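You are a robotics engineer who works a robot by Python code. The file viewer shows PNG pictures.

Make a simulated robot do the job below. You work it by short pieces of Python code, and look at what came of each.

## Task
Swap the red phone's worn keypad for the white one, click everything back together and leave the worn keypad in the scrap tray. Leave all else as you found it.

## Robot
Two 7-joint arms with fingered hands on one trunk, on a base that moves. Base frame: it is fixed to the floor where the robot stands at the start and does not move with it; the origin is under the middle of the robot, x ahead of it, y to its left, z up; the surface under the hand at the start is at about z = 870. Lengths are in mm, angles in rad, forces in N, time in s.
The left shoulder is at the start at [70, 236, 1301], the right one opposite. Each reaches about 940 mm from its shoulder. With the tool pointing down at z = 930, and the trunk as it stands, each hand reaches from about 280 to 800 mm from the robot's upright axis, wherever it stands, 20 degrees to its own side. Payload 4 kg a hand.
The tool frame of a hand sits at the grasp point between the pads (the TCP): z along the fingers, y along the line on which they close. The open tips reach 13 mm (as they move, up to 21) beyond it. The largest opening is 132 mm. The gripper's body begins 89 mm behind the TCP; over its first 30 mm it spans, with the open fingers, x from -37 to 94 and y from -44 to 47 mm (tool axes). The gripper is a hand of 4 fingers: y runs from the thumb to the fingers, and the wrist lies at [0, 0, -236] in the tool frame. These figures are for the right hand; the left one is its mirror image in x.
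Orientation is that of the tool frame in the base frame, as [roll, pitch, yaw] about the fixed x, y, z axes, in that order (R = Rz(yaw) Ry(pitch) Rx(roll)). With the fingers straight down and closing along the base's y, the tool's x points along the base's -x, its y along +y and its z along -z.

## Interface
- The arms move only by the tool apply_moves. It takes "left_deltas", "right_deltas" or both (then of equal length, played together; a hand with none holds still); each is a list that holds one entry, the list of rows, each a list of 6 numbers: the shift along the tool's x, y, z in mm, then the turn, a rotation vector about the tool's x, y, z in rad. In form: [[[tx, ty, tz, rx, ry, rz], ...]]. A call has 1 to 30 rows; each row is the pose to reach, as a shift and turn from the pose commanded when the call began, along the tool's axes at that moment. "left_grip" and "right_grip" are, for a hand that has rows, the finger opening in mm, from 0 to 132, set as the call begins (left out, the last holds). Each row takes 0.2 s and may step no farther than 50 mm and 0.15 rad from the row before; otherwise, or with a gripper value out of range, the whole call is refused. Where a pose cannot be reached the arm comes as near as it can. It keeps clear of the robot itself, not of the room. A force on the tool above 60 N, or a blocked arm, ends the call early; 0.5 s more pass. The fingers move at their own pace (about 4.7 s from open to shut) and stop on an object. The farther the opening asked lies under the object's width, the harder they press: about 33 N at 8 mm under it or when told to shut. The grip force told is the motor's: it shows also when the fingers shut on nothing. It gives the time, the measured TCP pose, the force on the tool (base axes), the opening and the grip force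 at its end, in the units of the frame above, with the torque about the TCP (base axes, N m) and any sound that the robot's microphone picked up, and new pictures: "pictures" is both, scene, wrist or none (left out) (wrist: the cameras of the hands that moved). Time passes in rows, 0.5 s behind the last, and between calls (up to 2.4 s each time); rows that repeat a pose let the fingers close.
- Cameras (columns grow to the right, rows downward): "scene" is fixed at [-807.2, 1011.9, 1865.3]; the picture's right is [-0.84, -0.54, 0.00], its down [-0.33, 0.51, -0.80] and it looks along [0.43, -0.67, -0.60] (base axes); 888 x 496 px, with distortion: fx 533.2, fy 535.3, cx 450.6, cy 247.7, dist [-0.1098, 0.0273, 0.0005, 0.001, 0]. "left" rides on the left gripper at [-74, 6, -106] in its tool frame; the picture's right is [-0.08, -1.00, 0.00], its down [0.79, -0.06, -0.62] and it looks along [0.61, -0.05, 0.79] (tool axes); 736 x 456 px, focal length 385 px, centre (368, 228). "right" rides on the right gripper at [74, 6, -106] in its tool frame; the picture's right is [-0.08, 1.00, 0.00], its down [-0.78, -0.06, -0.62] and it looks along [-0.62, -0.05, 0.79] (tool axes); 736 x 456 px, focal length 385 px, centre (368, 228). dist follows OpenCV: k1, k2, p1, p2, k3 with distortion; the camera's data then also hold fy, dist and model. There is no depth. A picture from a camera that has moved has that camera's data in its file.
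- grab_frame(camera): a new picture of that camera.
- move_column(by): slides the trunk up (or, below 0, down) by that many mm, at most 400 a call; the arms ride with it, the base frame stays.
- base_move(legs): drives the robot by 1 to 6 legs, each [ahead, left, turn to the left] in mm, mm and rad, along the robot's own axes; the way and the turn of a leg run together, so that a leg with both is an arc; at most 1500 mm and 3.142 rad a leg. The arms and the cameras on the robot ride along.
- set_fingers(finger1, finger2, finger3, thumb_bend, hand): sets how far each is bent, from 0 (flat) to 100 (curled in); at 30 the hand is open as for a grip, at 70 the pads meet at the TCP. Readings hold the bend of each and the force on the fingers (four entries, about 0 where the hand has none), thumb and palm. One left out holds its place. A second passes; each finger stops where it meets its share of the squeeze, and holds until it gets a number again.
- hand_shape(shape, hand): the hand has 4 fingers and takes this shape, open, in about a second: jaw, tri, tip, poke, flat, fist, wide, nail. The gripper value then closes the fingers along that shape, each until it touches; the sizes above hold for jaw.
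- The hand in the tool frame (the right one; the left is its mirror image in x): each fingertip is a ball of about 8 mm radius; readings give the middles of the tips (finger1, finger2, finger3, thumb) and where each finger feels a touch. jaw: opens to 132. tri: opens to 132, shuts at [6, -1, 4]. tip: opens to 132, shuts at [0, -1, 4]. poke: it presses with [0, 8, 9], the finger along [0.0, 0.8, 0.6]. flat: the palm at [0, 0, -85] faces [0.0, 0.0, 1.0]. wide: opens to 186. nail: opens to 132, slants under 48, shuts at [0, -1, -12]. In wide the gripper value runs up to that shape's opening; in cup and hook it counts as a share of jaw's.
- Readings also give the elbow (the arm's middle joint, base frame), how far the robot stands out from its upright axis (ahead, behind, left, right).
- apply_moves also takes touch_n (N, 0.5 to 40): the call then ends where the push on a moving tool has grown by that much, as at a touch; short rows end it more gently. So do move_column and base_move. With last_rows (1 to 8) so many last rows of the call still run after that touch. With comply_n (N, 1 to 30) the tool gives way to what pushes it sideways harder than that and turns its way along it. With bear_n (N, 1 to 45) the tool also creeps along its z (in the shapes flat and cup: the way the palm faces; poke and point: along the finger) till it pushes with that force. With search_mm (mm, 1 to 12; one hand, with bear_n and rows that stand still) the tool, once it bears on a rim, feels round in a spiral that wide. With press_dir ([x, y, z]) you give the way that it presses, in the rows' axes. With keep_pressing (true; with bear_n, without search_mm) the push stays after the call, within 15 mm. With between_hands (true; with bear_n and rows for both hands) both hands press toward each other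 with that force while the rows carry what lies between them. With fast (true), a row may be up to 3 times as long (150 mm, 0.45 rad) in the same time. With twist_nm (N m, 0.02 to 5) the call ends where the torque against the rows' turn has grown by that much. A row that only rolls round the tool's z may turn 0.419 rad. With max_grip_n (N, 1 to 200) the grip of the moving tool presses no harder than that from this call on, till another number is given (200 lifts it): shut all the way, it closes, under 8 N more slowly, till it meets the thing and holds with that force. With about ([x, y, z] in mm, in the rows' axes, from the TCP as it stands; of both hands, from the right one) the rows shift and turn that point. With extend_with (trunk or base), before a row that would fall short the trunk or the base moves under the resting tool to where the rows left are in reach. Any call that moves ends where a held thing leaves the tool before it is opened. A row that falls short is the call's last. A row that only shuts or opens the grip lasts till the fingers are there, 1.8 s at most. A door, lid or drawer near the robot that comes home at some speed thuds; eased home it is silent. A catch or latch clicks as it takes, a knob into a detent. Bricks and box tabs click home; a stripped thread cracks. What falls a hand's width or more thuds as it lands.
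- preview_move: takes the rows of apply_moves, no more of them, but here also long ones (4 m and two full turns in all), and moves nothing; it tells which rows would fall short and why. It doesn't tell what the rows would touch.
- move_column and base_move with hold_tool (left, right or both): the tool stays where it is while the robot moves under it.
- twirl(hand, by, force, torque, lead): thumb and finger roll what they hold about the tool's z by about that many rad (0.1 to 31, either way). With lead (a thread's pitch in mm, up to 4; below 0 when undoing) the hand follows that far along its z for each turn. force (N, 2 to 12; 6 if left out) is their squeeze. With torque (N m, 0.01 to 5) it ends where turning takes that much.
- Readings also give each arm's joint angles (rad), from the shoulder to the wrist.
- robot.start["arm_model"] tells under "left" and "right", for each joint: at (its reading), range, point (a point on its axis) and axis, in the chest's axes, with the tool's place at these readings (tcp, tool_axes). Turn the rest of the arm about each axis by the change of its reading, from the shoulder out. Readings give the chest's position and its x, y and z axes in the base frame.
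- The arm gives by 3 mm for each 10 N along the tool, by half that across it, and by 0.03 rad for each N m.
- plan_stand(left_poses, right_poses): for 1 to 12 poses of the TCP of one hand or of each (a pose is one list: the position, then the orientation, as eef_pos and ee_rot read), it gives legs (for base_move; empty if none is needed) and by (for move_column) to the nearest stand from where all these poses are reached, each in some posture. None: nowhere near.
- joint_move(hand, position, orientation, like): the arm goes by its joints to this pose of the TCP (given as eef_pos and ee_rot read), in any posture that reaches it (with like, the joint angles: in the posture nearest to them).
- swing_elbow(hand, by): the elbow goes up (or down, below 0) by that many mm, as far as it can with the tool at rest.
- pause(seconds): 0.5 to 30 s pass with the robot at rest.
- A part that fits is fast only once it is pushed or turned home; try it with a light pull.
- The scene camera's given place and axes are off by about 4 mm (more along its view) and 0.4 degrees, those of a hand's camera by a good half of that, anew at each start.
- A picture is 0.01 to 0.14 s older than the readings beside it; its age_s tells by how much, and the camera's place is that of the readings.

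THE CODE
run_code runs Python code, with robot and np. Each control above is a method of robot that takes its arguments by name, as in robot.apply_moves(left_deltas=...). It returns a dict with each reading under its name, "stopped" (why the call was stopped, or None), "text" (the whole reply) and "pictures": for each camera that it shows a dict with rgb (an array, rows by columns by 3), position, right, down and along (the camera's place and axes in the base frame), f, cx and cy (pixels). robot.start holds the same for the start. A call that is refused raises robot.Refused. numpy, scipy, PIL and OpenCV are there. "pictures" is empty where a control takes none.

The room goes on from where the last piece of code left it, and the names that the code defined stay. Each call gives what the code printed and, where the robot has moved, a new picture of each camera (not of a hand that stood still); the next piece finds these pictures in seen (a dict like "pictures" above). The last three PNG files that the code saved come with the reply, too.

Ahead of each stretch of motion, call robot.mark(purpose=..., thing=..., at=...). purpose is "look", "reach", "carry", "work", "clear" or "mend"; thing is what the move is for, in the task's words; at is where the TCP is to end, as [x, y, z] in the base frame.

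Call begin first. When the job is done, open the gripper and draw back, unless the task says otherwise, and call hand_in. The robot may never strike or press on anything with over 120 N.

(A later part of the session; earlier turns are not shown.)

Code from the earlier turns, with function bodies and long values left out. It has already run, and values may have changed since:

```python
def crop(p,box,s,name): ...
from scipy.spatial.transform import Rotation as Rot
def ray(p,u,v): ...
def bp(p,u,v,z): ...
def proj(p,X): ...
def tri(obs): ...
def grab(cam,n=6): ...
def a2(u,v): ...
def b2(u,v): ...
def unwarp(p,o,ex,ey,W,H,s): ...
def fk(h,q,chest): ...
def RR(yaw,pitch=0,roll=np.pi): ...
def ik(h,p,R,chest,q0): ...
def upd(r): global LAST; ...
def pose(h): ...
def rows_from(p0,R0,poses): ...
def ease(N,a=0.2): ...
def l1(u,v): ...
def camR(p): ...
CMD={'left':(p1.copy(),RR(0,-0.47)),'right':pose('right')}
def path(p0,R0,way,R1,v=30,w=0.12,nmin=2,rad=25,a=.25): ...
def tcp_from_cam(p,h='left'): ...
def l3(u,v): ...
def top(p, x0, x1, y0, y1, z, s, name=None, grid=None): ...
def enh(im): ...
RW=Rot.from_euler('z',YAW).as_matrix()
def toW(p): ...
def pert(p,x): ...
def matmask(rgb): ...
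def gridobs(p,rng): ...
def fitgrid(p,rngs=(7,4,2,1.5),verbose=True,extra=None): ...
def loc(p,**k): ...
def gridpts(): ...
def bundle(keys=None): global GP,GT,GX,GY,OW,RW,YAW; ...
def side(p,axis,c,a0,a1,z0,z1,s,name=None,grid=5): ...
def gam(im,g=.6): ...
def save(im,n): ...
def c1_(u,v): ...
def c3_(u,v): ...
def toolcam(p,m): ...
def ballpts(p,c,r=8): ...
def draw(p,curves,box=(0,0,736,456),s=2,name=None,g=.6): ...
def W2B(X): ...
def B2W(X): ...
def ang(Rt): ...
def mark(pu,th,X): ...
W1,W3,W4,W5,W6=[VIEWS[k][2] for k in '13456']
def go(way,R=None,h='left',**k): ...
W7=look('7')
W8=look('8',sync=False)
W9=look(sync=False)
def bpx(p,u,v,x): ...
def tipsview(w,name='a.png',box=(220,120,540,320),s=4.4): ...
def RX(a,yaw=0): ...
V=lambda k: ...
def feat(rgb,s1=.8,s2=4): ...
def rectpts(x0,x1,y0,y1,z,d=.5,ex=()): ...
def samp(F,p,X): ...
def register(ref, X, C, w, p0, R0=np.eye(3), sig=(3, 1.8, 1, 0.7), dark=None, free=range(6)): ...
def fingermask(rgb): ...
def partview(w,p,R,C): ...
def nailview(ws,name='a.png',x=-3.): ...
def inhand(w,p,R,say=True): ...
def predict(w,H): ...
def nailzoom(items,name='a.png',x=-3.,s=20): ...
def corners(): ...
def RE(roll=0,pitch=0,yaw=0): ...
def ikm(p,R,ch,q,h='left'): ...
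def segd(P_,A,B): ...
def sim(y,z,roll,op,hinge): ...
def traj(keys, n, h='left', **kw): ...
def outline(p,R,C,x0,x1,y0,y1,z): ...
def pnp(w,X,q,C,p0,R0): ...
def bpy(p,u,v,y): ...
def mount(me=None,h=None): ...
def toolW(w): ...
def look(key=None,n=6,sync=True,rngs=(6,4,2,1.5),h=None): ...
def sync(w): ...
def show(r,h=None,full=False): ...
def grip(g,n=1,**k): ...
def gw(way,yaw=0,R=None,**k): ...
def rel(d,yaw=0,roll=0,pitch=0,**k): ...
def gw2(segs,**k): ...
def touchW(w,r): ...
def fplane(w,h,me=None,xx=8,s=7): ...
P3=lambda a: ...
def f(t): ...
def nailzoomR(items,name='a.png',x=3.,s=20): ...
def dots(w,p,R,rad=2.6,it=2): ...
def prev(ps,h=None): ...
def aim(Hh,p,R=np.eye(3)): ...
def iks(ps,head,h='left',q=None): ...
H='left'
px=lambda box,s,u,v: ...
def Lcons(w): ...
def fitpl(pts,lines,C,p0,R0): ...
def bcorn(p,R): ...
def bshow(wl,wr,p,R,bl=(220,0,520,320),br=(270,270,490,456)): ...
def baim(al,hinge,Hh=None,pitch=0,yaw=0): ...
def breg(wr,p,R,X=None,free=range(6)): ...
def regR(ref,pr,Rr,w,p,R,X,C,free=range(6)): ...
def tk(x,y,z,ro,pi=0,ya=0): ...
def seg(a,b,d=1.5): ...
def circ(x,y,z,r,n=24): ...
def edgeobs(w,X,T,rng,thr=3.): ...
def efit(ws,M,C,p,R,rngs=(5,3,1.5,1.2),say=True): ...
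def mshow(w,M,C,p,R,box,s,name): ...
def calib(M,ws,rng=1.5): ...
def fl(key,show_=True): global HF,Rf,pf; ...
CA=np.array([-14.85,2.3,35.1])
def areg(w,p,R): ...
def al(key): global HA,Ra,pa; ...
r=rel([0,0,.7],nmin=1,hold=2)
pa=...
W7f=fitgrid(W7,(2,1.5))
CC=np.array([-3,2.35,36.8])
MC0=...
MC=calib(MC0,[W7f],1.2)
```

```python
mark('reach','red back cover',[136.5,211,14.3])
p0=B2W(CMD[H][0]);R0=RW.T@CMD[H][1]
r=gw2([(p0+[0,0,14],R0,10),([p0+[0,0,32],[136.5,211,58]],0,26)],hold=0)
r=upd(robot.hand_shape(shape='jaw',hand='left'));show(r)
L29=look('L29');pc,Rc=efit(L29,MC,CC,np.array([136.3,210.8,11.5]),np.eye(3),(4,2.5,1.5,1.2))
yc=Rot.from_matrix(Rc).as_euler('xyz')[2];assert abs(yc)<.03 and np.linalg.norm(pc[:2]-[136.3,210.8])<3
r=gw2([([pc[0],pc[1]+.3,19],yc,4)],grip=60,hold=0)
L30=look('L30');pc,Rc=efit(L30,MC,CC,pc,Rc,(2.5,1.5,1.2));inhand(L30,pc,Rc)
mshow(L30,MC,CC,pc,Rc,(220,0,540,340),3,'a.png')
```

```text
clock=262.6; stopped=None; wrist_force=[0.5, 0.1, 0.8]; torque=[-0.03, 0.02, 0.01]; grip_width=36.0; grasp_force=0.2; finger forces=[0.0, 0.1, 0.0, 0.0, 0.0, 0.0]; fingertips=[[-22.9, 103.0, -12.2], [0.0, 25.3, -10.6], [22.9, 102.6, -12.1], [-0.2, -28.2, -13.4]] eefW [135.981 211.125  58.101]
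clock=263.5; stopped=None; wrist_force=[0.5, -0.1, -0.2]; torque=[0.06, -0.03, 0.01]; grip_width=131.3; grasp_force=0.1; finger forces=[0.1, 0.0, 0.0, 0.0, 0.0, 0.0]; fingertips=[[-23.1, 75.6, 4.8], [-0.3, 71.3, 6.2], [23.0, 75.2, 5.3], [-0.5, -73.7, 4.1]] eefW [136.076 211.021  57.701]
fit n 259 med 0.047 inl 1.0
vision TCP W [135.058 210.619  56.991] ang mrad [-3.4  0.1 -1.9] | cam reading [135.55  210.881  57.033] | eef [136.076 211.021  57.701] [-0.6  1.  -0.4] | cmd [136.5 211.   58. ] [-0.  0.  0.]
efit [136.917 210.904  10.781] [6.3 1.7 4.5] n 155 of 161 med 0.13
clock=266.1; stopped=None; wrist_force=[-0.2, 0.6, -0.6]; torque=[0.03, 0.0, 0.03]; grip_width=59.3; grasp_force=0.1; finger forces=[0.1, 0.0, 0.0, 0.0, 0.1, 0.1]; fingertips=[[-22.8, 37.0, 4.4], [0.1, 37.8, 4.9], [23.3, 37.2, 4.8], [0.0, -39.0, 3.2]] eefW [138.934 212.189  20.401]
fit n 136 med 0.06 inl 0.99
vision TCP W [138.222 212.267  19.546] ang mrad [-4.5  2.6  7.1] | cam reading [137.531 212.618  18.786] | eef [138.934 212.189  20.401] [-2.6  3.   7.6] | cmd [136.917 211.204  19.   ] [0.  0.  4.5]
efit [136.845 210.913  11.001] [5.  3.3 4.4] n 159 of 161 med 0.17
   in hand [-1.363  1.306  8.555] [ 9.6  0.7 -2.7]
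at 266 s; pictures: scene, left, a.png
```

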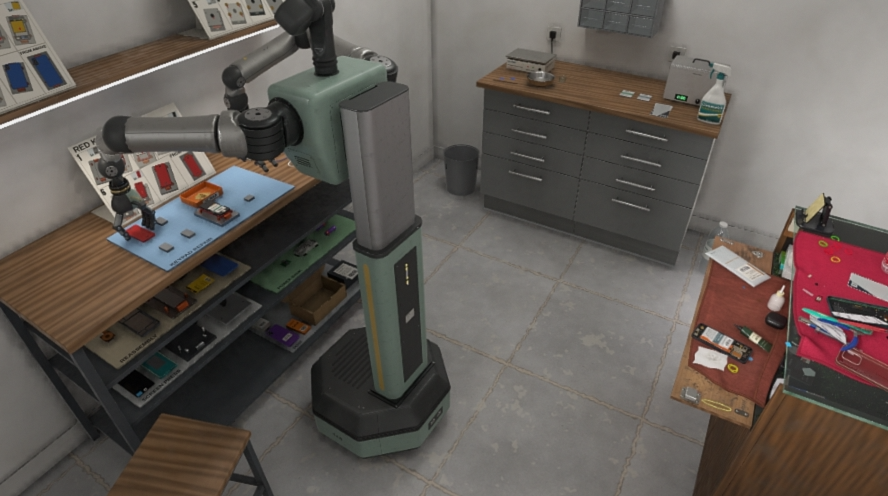

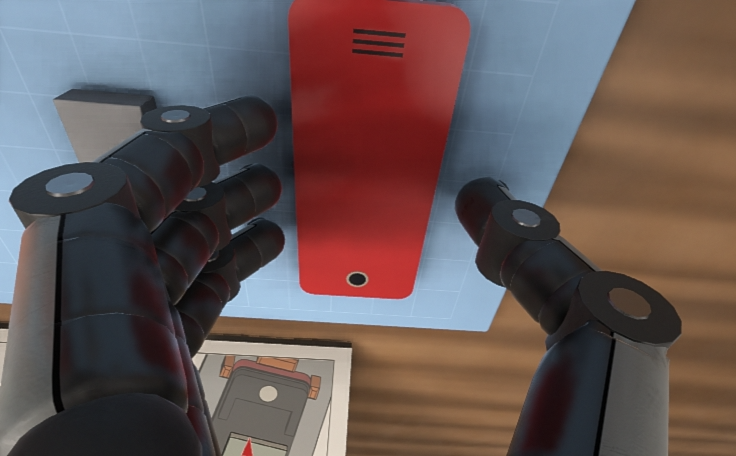

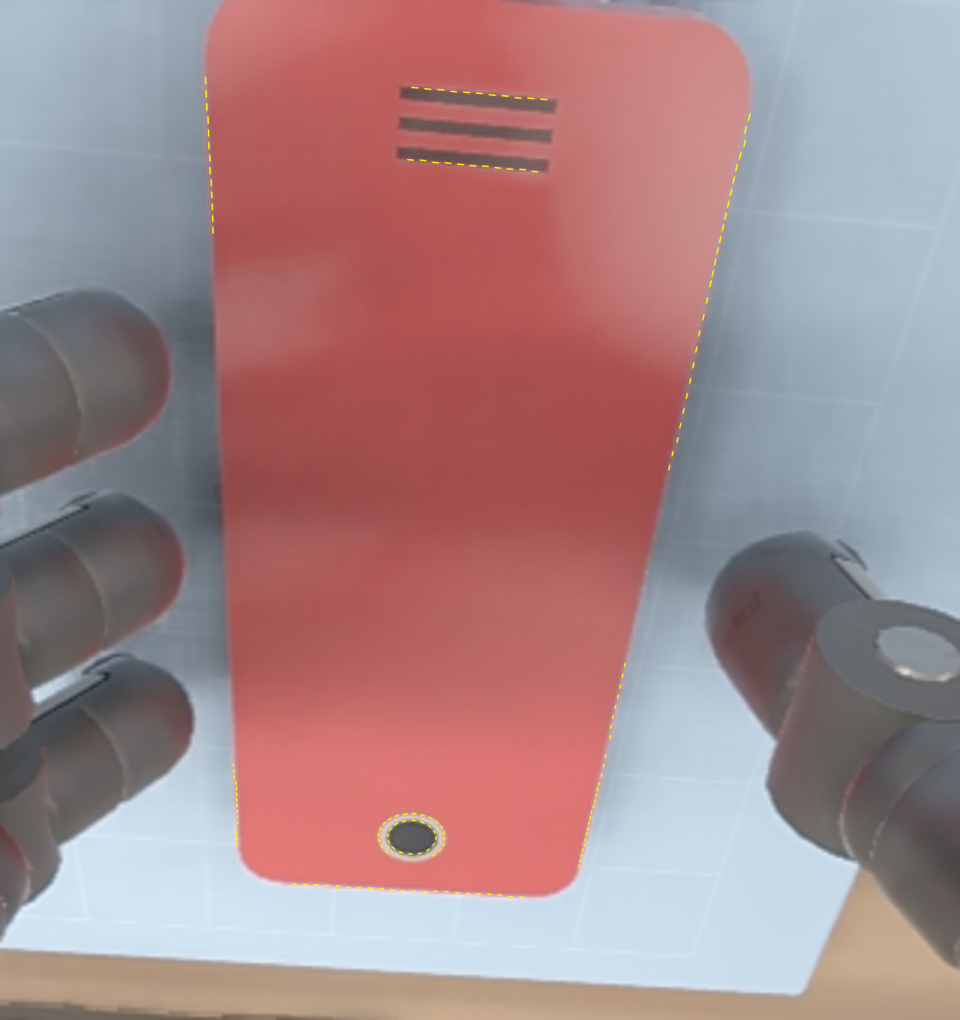

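```python
r=rel([[-.9,-.7,-3],[-.9,-.7,-6.6]],v=1.8,rad=1,touch_n=2.5)
r=grip(38,1,max_grip_n=20)
def cl(key,pred=True):
    global pc,Rc,HC
    w=look(key);pc,Rc=efit(w,MC,CC,*(predict(w,HC) if pred else (pc,Rc)),(4,2.5,1.5,1.2));HC=inhand(w,pc,Rc);mshow(w,MC,CC,pc,Rc,(220,0,540,340),3,'a.png');return w
L31=cl('L31',False)
inhand(W8,CC,np.eye(3))
```

```text
clock=267.4; stopped=None; wrist_force=[0.4, 0.4, 1.8]; torque=[-0.05, -0.04, 0.05]; grip_width=59.7; grasp_force=0.0; finger forces=[0.5, 1.3, 0.6, 0.1, 0.0, 0.0]; fingertips=[[-22.5, 37.6, 5.3], [-0.4, 38.4, 5.2], [22.8, 39.2, 5.3], [0.1, -40.6, 4.7]]; touch=[[-23.2, 37.7, 15.6], [-0.2, 37.6, 15.4], [22.9, 37.4, 15.1], None] eefW [138.887 211.19   15.301]
   cmd [782.819 396.004 890.544]
clock=268.7; stopped=None; wrist_force=[0.2, -1.0, 2.5]; mean force=[0.26, -1.28, 2.69]; torque=[-0.13, -0.07, 0.01]; grip_width=44.9; grasp_force=19.9; finger forces=[6.3, 8.1, 7.1, 0.0, 18.4, 0.0]; fingertips=[[-23.3, 29.7, 4.7], [0.4, 30.8, 4.3], [23.0, 30.7, 4.9], [-0.2, -29.8, 3.3]]; touch=[[-23.5, 24.8, 4.6], [0.0, 27.4, 8.0], [23.3, 25.7, 6.0], [0.4, -23.1, 2.5]] eefW [138.441 210.21   15.201]
fit n 144 med 0.053 inl 1.0
vision TCP W [137.867 209.85   14.013] ang mrad [-2.7  3.   5.9] | cam reading [137.676 209.585  13.442] | eef [138.441 210.21   15.201] [-2.6  4.   7.6] | cmd [137.322 211.567  12.946] [-4.5  2.6  7.1]
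efit [136.57  210.322  11.935] [66.6  4.9 28.7] n 91 of 161 med 0.28
   in hand [-1.288 -0.486  2.081] [69.2  1.8 22.8]
   in hand [-0.018  0.395  1.008] [-7.   0.7 -1.7]
at 269 s; pictures: scene, left, a.png
```

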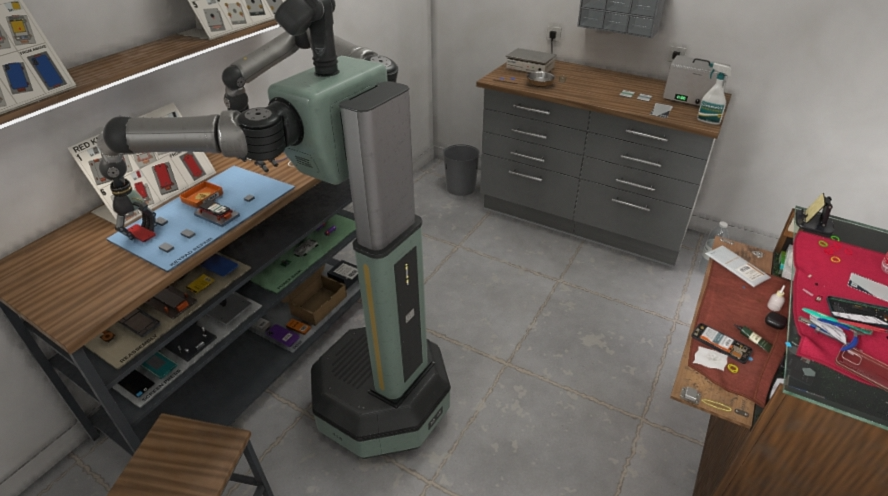

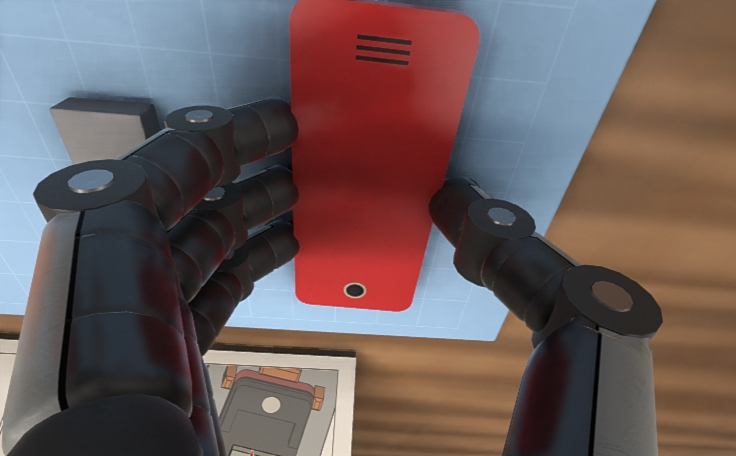

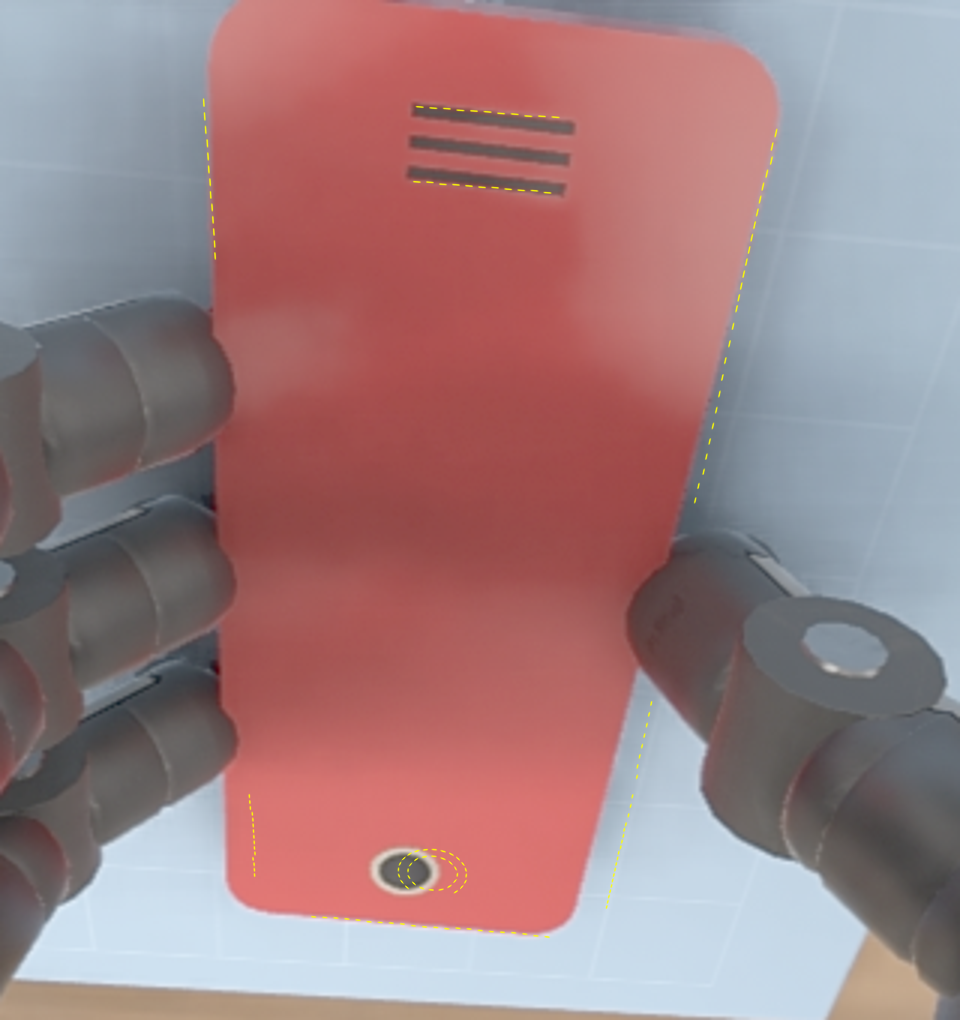

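```python
pc,Rc=efit(L31,MC,CC,np.array([136.7,209,11.8]),Rot.from_euler('xyz',[.05,0,-.02]).as_matrix(),(4,3,2,1.5,1.2));HC=inhand(L31,pc,Rc)
mshow(L31,MC,CC,pc,Rc,(220,0,540,340),3,'a.png')
W9f=fitgrid(W9,(2,1.5));inhand(W9f,*efit(W9f,MC,CC,*predict(W9f,inhand(W8,CC,np.eye(3))),(4,3,2,1.5,1.2)))
```

```text
efit [136.726 208.697  11.509] [ 21.    1.9 -18.3] n 160 of 161 med 0.15
   in hand [-1.141  1.139  2.511] [ 23.7  -1.  -24.2]
fit n 616 med 0.059 inl 1.0
   in hand [-0.018  0.395  1.008] [-7.   0.7 -1.7]
efit [-3.016  3.082 44.813] [10.3  3.   1.9] n 159 of 161 med 0.1
   in hand [-0.007  0.598  1.495] [2.9 4.4 0.2]
at 269 s; pictures: a.png
```

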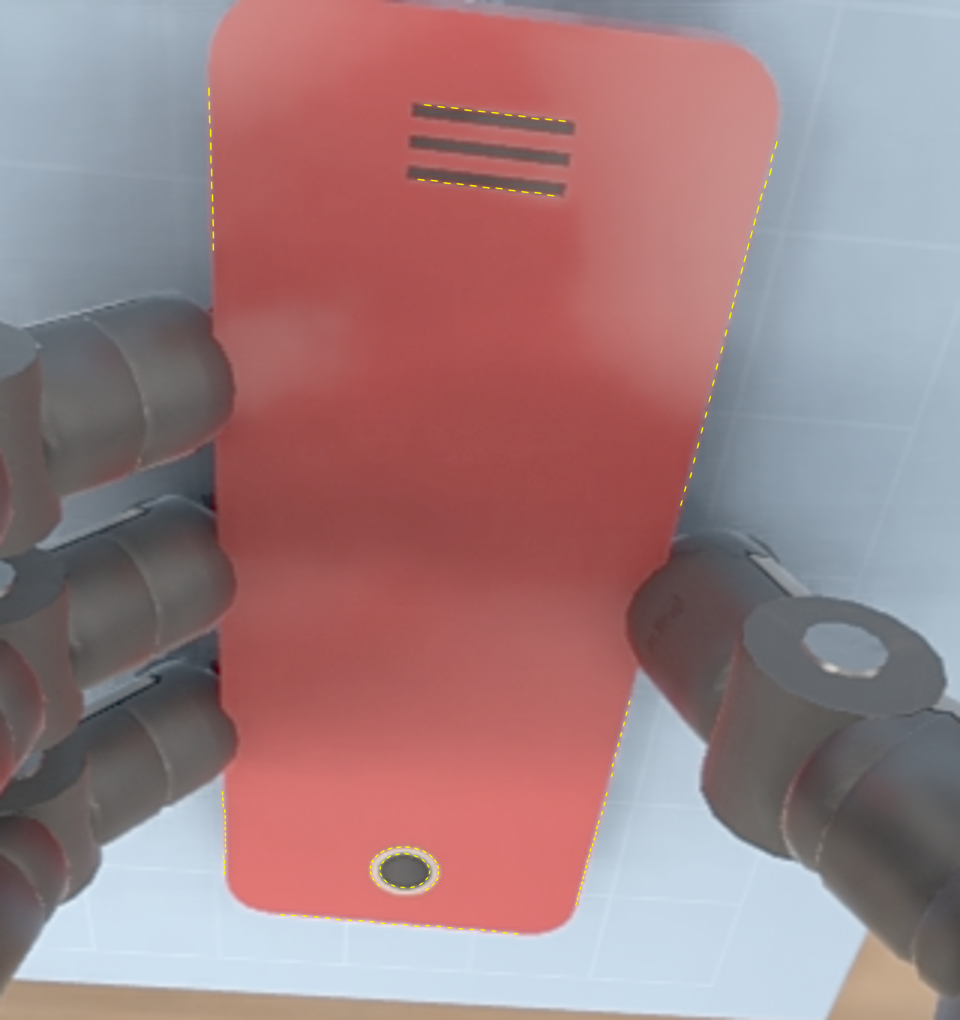

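```python
pt,Rt=aim(HC,CC);print(pt,ang(Rt))
mark('carry','red back cover',pt)
p0=B2W(CMD[H][0]);R0=RW.T@CMD[H][1]
r=gw2([(p0+[0,0,16],R0,6),([p0+[0,0,54],pt+[0,0,32],pt+[0,0,22]],Rt,19),(pt+[0,0,11],Rt,5)],hold=0)
L32=cl('L32');R15=look('R15',h='right');mshow(R15,MC,CC,pc,Rc,(290,270,490,420),6.5,'b.png')
```

```text
[-1.884  3.576 39.281] [-23.7   1.6  24.1]
clock=274.2; stopped=None; wrist_force=[-0.2, 0.1, 0.8]; torque=[0.01, 0.01, 0.0]; grip_width=43.9; grasp_force=20.6; finger forces=[6.1, 6.5, 6.5, 0.0, 19.2, 0.0]; fingertips=[[-23.3, 29.7, 4.7], [0.4, 29.8, 5.1], [23.0, 30.7, 4.9], [-0.2, -29.8, 3.3]]; touch=[[-22.5, 24.4, 5.2], [-0.6, 24.3, 4.4], [22.9, 24.7, 4.6], [-0.3, -22.6, 2.6]] eefW [-3.272  4.164 49.001]
fit n 659 med 0.045 inl 1.0
vision TCP W [-2.073  4.254 48.775] ang mrad [-20.2  -0.7  23.6] | cam reading [-2.375  3.953 48.089] | eef [-3.272  4.164 49.001] [-17.6  -2.   23.6] | cmd [-1.884  3.576 50.281] [-23.7   1.6  24.1]
efit [-3.151  3.236 45.928] [ 1.  -3.7  2.7] n 161 of 161 med 0.09
   in hand [-1.104  0.934  2.866] [ 21.2  -2.5 -21. ]
fit n 1158 med 0.059 inl 1.0
vision TCP W [  -3.28  -184.491  109.798] ang mrad [    1.2    -2.7 -1570.6] | cam reading [  -3.837 -183.519  110.425] | eef [  -2.938 -184.755  110.601] [   -0.4    -2.  -1568.4] | cmd [  -3.072 -184.227  109.794] [    0.7    -3.1 -1570.5]
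at 274 s; pictures: scene, left, a.png, b.png
```

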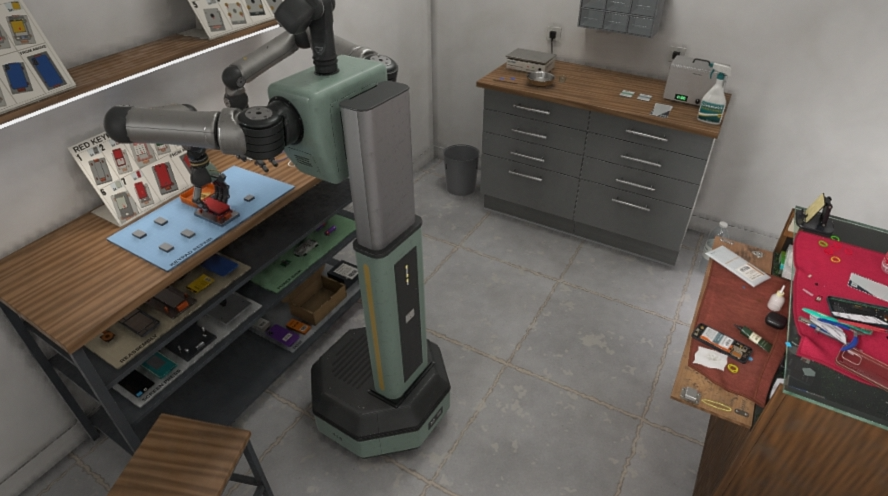

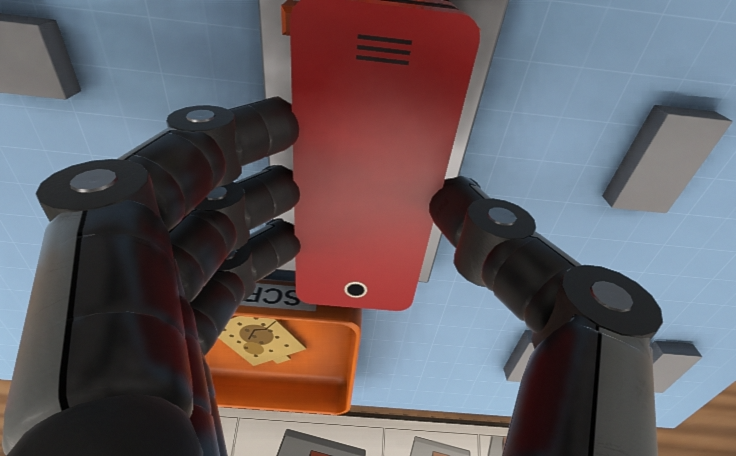

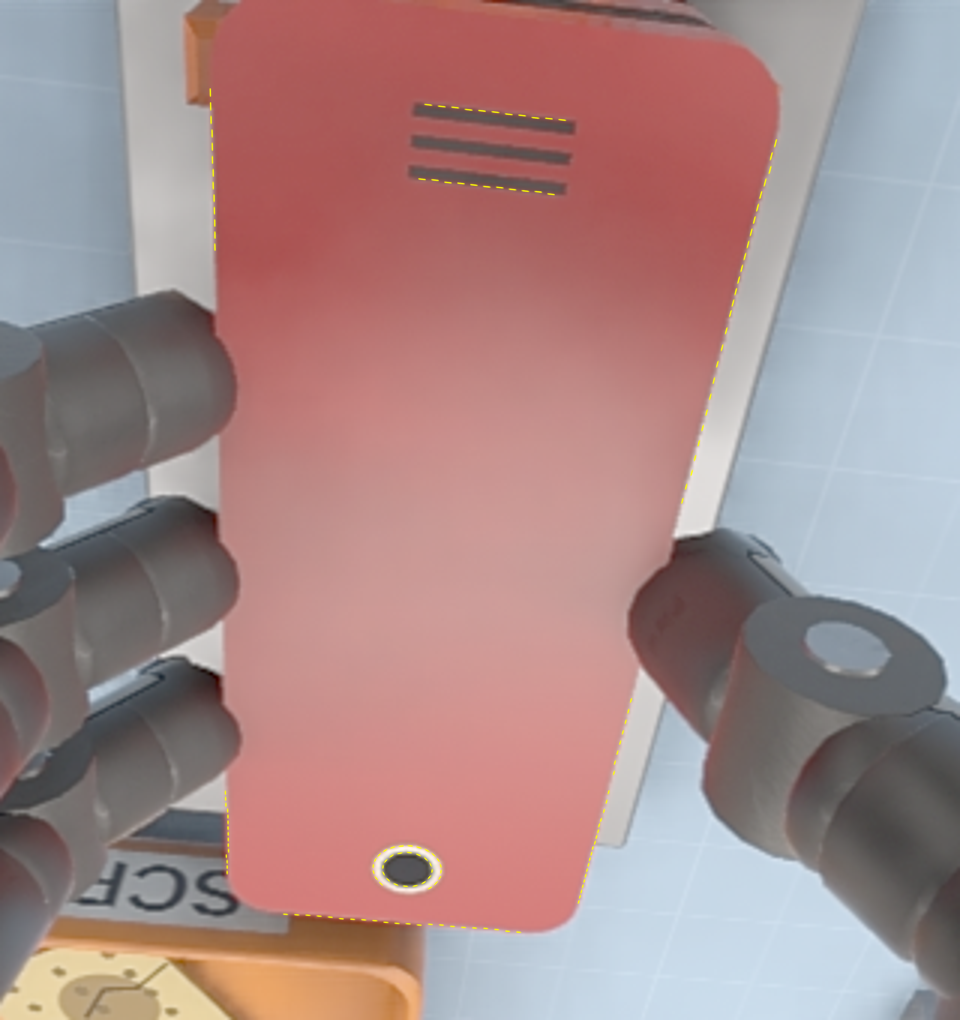

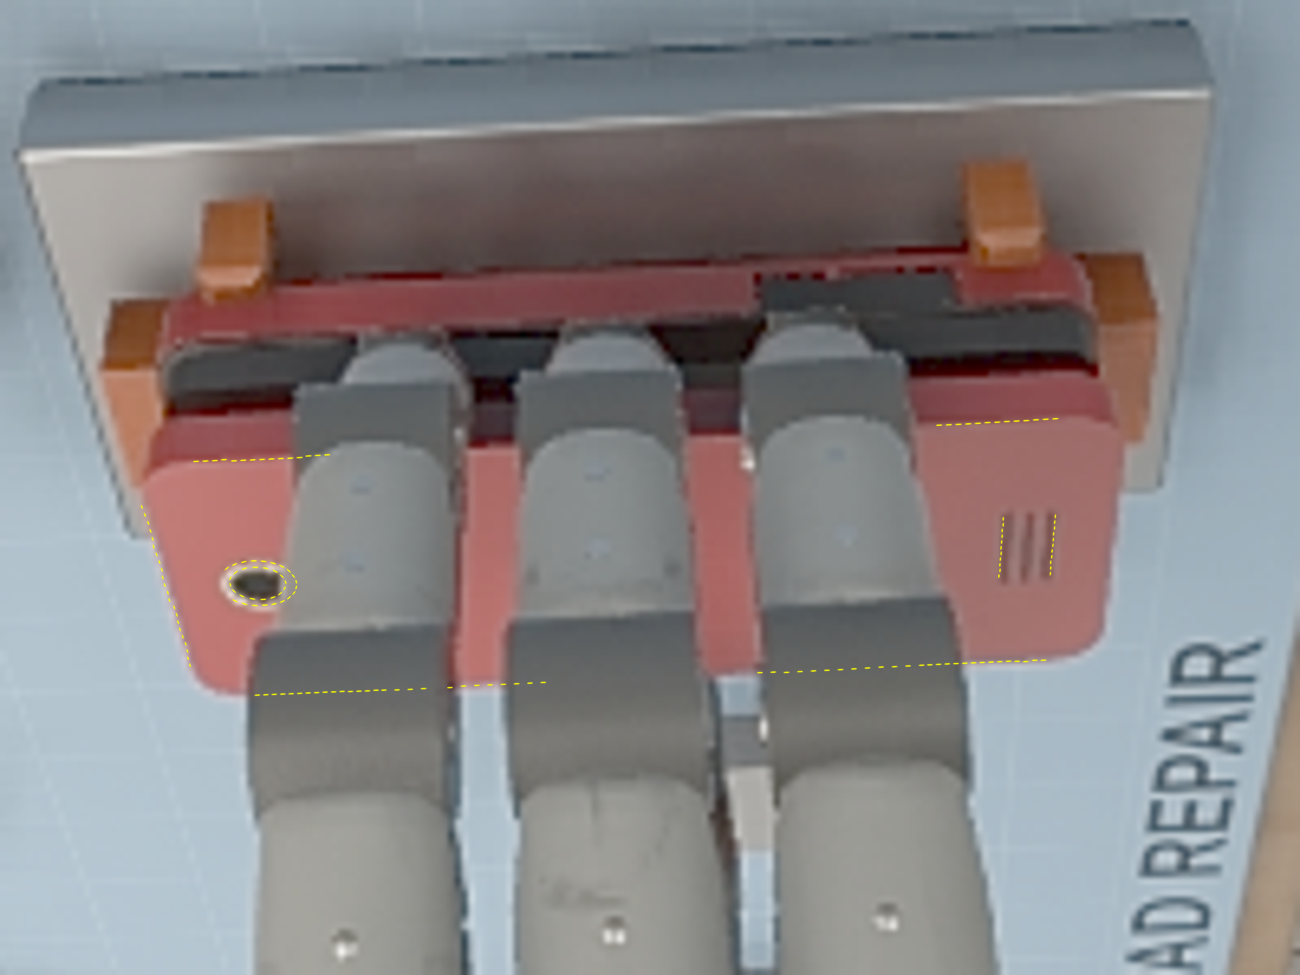

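```python
r=rel([.1,-.6,-3.3],yaw=-.002,pitch=.002,nmin=2)
L33=cl('L33')
```

```text
clock=275.1; stopped=None; wrist_force=[0.4, 0.6, -0.1]; torque=[0.01, -0.03, 0.01]; grip_width=43.9; grasp_force=20.4; finger forces=[6.1, 6.4, 6.4, 0.1, 18.9, 0.0]; fingertips=[[-23.3, 29.7, 4.7], [0.4, 29.8, 5.1], [23.0, 30.7, 4.9], [-0.2, -29.8, 3.3]]; touch=[[-23.0, 24.1, 5.2], [-0.6, 25.2, 4.8], [23.9, 25.1, 4.7], [-0.2, -23.2, 3.2]] eefW [-1.732  4.993 46.001]
   cmd [653.321 181.851 923.074]
fit n 644 med 0.047 inl 1.0
vision TCP W [-1.95  4.39 45.15] ang mrad [-20.4  -1.4  23.2] | cam reading [-1.151  3.611 46.04 ] | eef [-1.732  4.993 46.001] [-19.6  -2.   23.6] | cmd [-1.973  3.654 45.475] [-20.2   1.3  21.6]
efit [-3.033  3.37  42.322] [ 1.8 -4.1  2.6] n 161 of 161 med 0.09
   in hand [-1.11   0.936  2.846] [ 22.1  -2.2 -20.7]
at 275 s; pictures: scene, left, a.png
```

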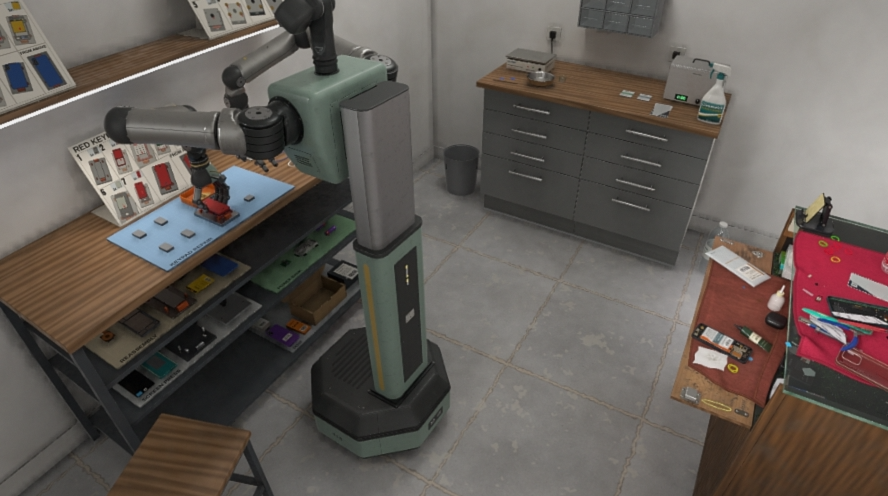

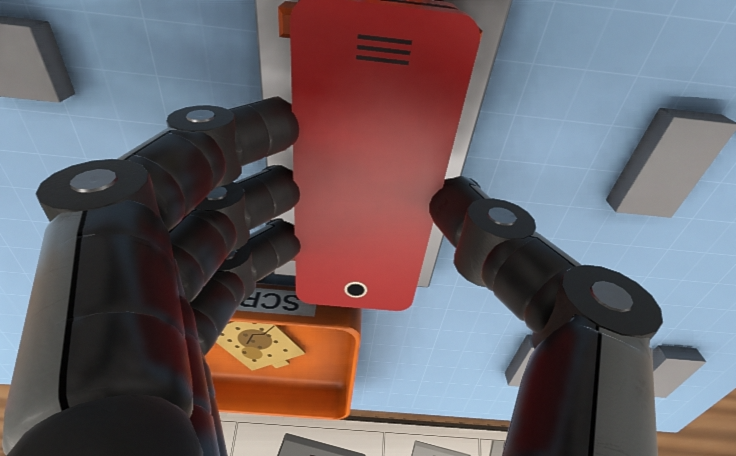

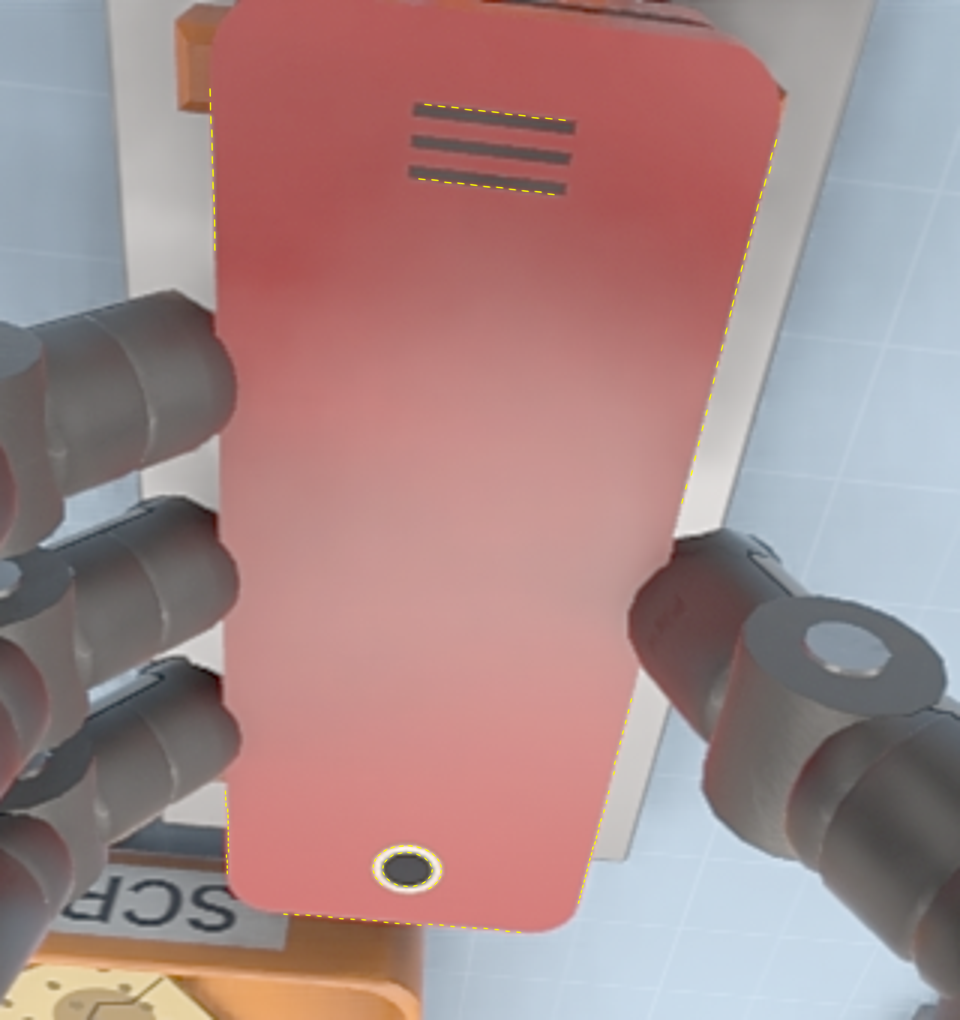

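```python
r=rel([0,-.7,-.3],yaw=-.0015,nmin=1)
L34=cl('L34')
```

```text
clock=275.6; stopped=None; wrist_force=[0.5, 0.1, 0.2]; torque=[0.0, 0.01, -0.02]; grip_width=43.8; grasp_force=19.5; finger forces=[5.7, 6.1, 6.1, 0.0, 18.0, 0.1]; fingertips=[[-23.4, 28.7, 5.2], [0.4, 29.8, 5.1], [23.5, 30.4, 5.3], [-0.4, -31.4, 2.6]]; touch=[[-22.8, 24.1, 4.8], [-0.7, 23.7, 4.8], [23.2, 24.9, 4.8], [-0.7, -24.6, 3.9]] eefW [-2.527  5.13  45.401]
   cmd [653.343 181.888 922.448]
fit n 650 med 0.048 inl 1.0
vision TCP W [-2.602  4.153 44.291] ang mrad [-20.6  -1.9  23.8] | cam reading [-3.059  3.866 44.217] | eef [-2.527  5.13  45.401] [-19.6  -2.   23.6] | cmd [-1.95  3.69 44.85] [-20.4  -1.4  21.7]
efit [-3.708  3.809 41.403] [-11.   -1.7   3.6] n 160 of 161 med 0.09
   in hand [-1.119  0.258  2.892] [  9.6   0.6 -20.2]
at 276 s; pictures: scene, a.png
```

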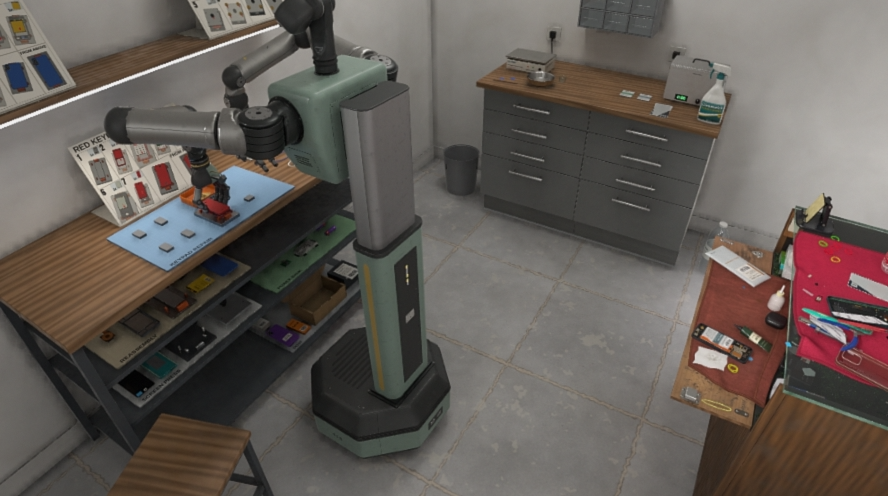

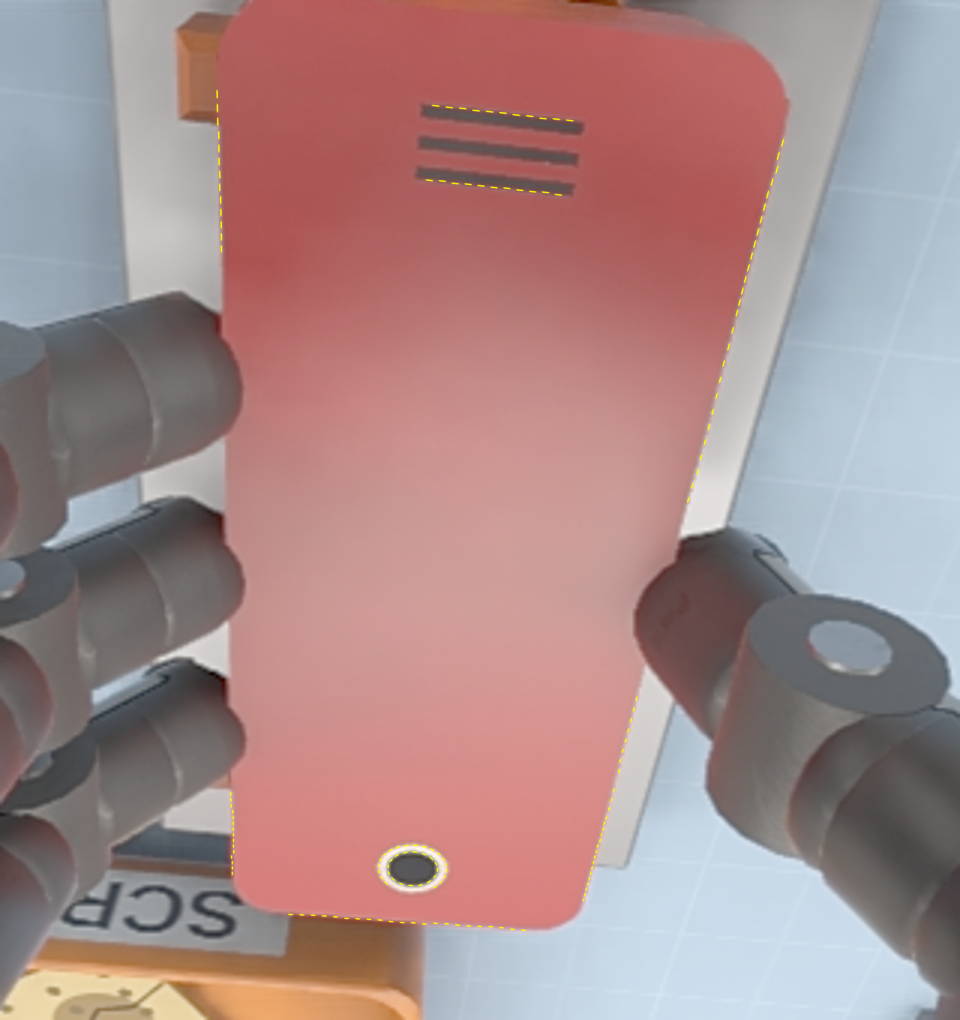

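```python
r=rel([.45,-1.15,0],yaw=-.002,nmin=1)
L35=cl('L35')
```

```text
clock=276.2; stopped=None; wrist_force=[0.5, -0.3, -0.3]; torque=[0.01, 0.02, -0.02]; grip_width=43.8; grasp_force=19.8; finger forces=[5.7, 6.1, 6.0, 0.0, 17.8, 0.0]; fingertips=[[-23.4, 28.7, 5.2], [0.4, 29.8, 5.1], [23.5, 30.4, 5.3], [-0.4, -31.4, 2.6]]; touch=[[-23.1, 23.4, 5.4], [-0.8, 24.8, 5.1], [23.4, 24.8, 4.6], [-0.1, -24.1, 2.3]] eefW [-0.145  2.517 45.401]
   cmd [653.173 181.192 921.889]
fit n 641 med 0.042 inl 1.0
vision TCP W [-1.849  2.676 45.309] ang mrad [-20.8  -1.9  23.7] | cam reading [-1.326  2.4   44.995] | eef [-0.145  2.517 45.401] [-19.6  -2.   23.6] | cmd [-2.152  3.003 44.291] [-20.6  -1.9  21.8]
efit [-2.953  2.345 42.419] [-10.8  -1.8   3.5] n 160 of 161 med 0.09
   in hand [-1.118  0.245  2.893] [ 10.    0.6 -20.2]
at 276 s; pictures: scene, a.png
```

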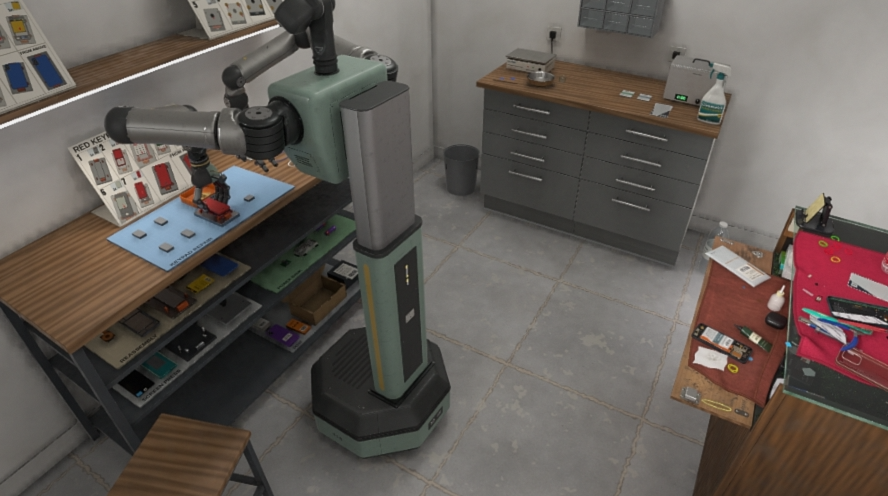

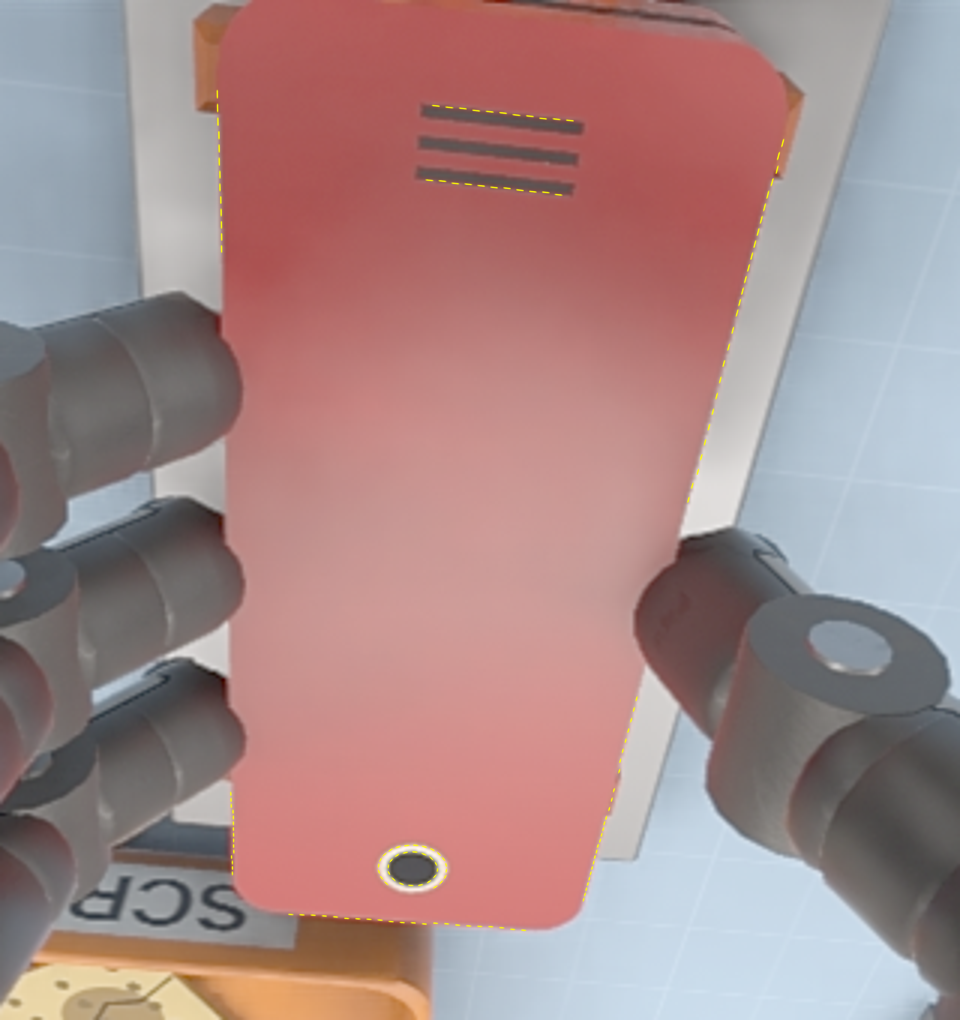

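```python
r=rel([0,0,-7],v=1.4,touch_n=5)
L36=cl('L36');R16=look('R16',h='right');mshow(R16,MC,CC,pc,Rc,(290,270,490,420),6.5,'b.png')
```

```text
clock=277.8; stopped=None; wrist_force=[1.3, 0.3, 3.8]; torque=[0.02, -0.01, 0.01]; grip_width=43.8; grasp_force=20.1; finger forces=[5.7, 6.0, 6.2, 0.0, 19.2, 0.1]; fingertips=[[-23.4, 28.7, 5.2], [0.4, 29.8, 5.1], [23.5, 30.4, 5.3], [-0.4, -31.4, 2.6]]; touch=[[-22.6, 23.8, 4.6], [0.2, 24.2, 5.3], [23.1, 24.3, 5.4], [-0.6, -24.2, 3.6]] eefW [-0.64   2.64  39.701]
   EXTRA {'heard': 'snap'}
   cmd [653.491 180.88  915.907]
fit n 623 med 0.044 inl 1.0
vision TCP W [-1.978  2.454 39.124] ang mrad [-19.9  -2.8  23.1] | cam reading [-2.287  1.861 39.372] | eef [-0.64   2.64  39.701] [-17.6  -4.   23.6] | cmd [-1.849  2.676 38.309] [-20.8  -1.9  23.7]
efit [-3.034  2.33  36.769] [ 0.5 -0.6  2.1] n 161 of 161 med 0.08
   in hand [-1.065  0.053  2.353] [ 20.3   2.6 -20.9]
fit n 1165 med 0.058 inl 1.0
vision TCP W [  -3.453 -184.498  109.914] ang mrad [    1.     -2.7 -1570.4] | cam reading [  -4.046 -183.501  110.73 ] | eef [  -3.038 -184.751  110.901] [   -0.4    -2.  -1568.4] | cmd [  -3.28  -184.491  109.798] [    1.2    -2.7 -1570.6]
at 278 s; pictures: scene, left, a.png, b.png
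```

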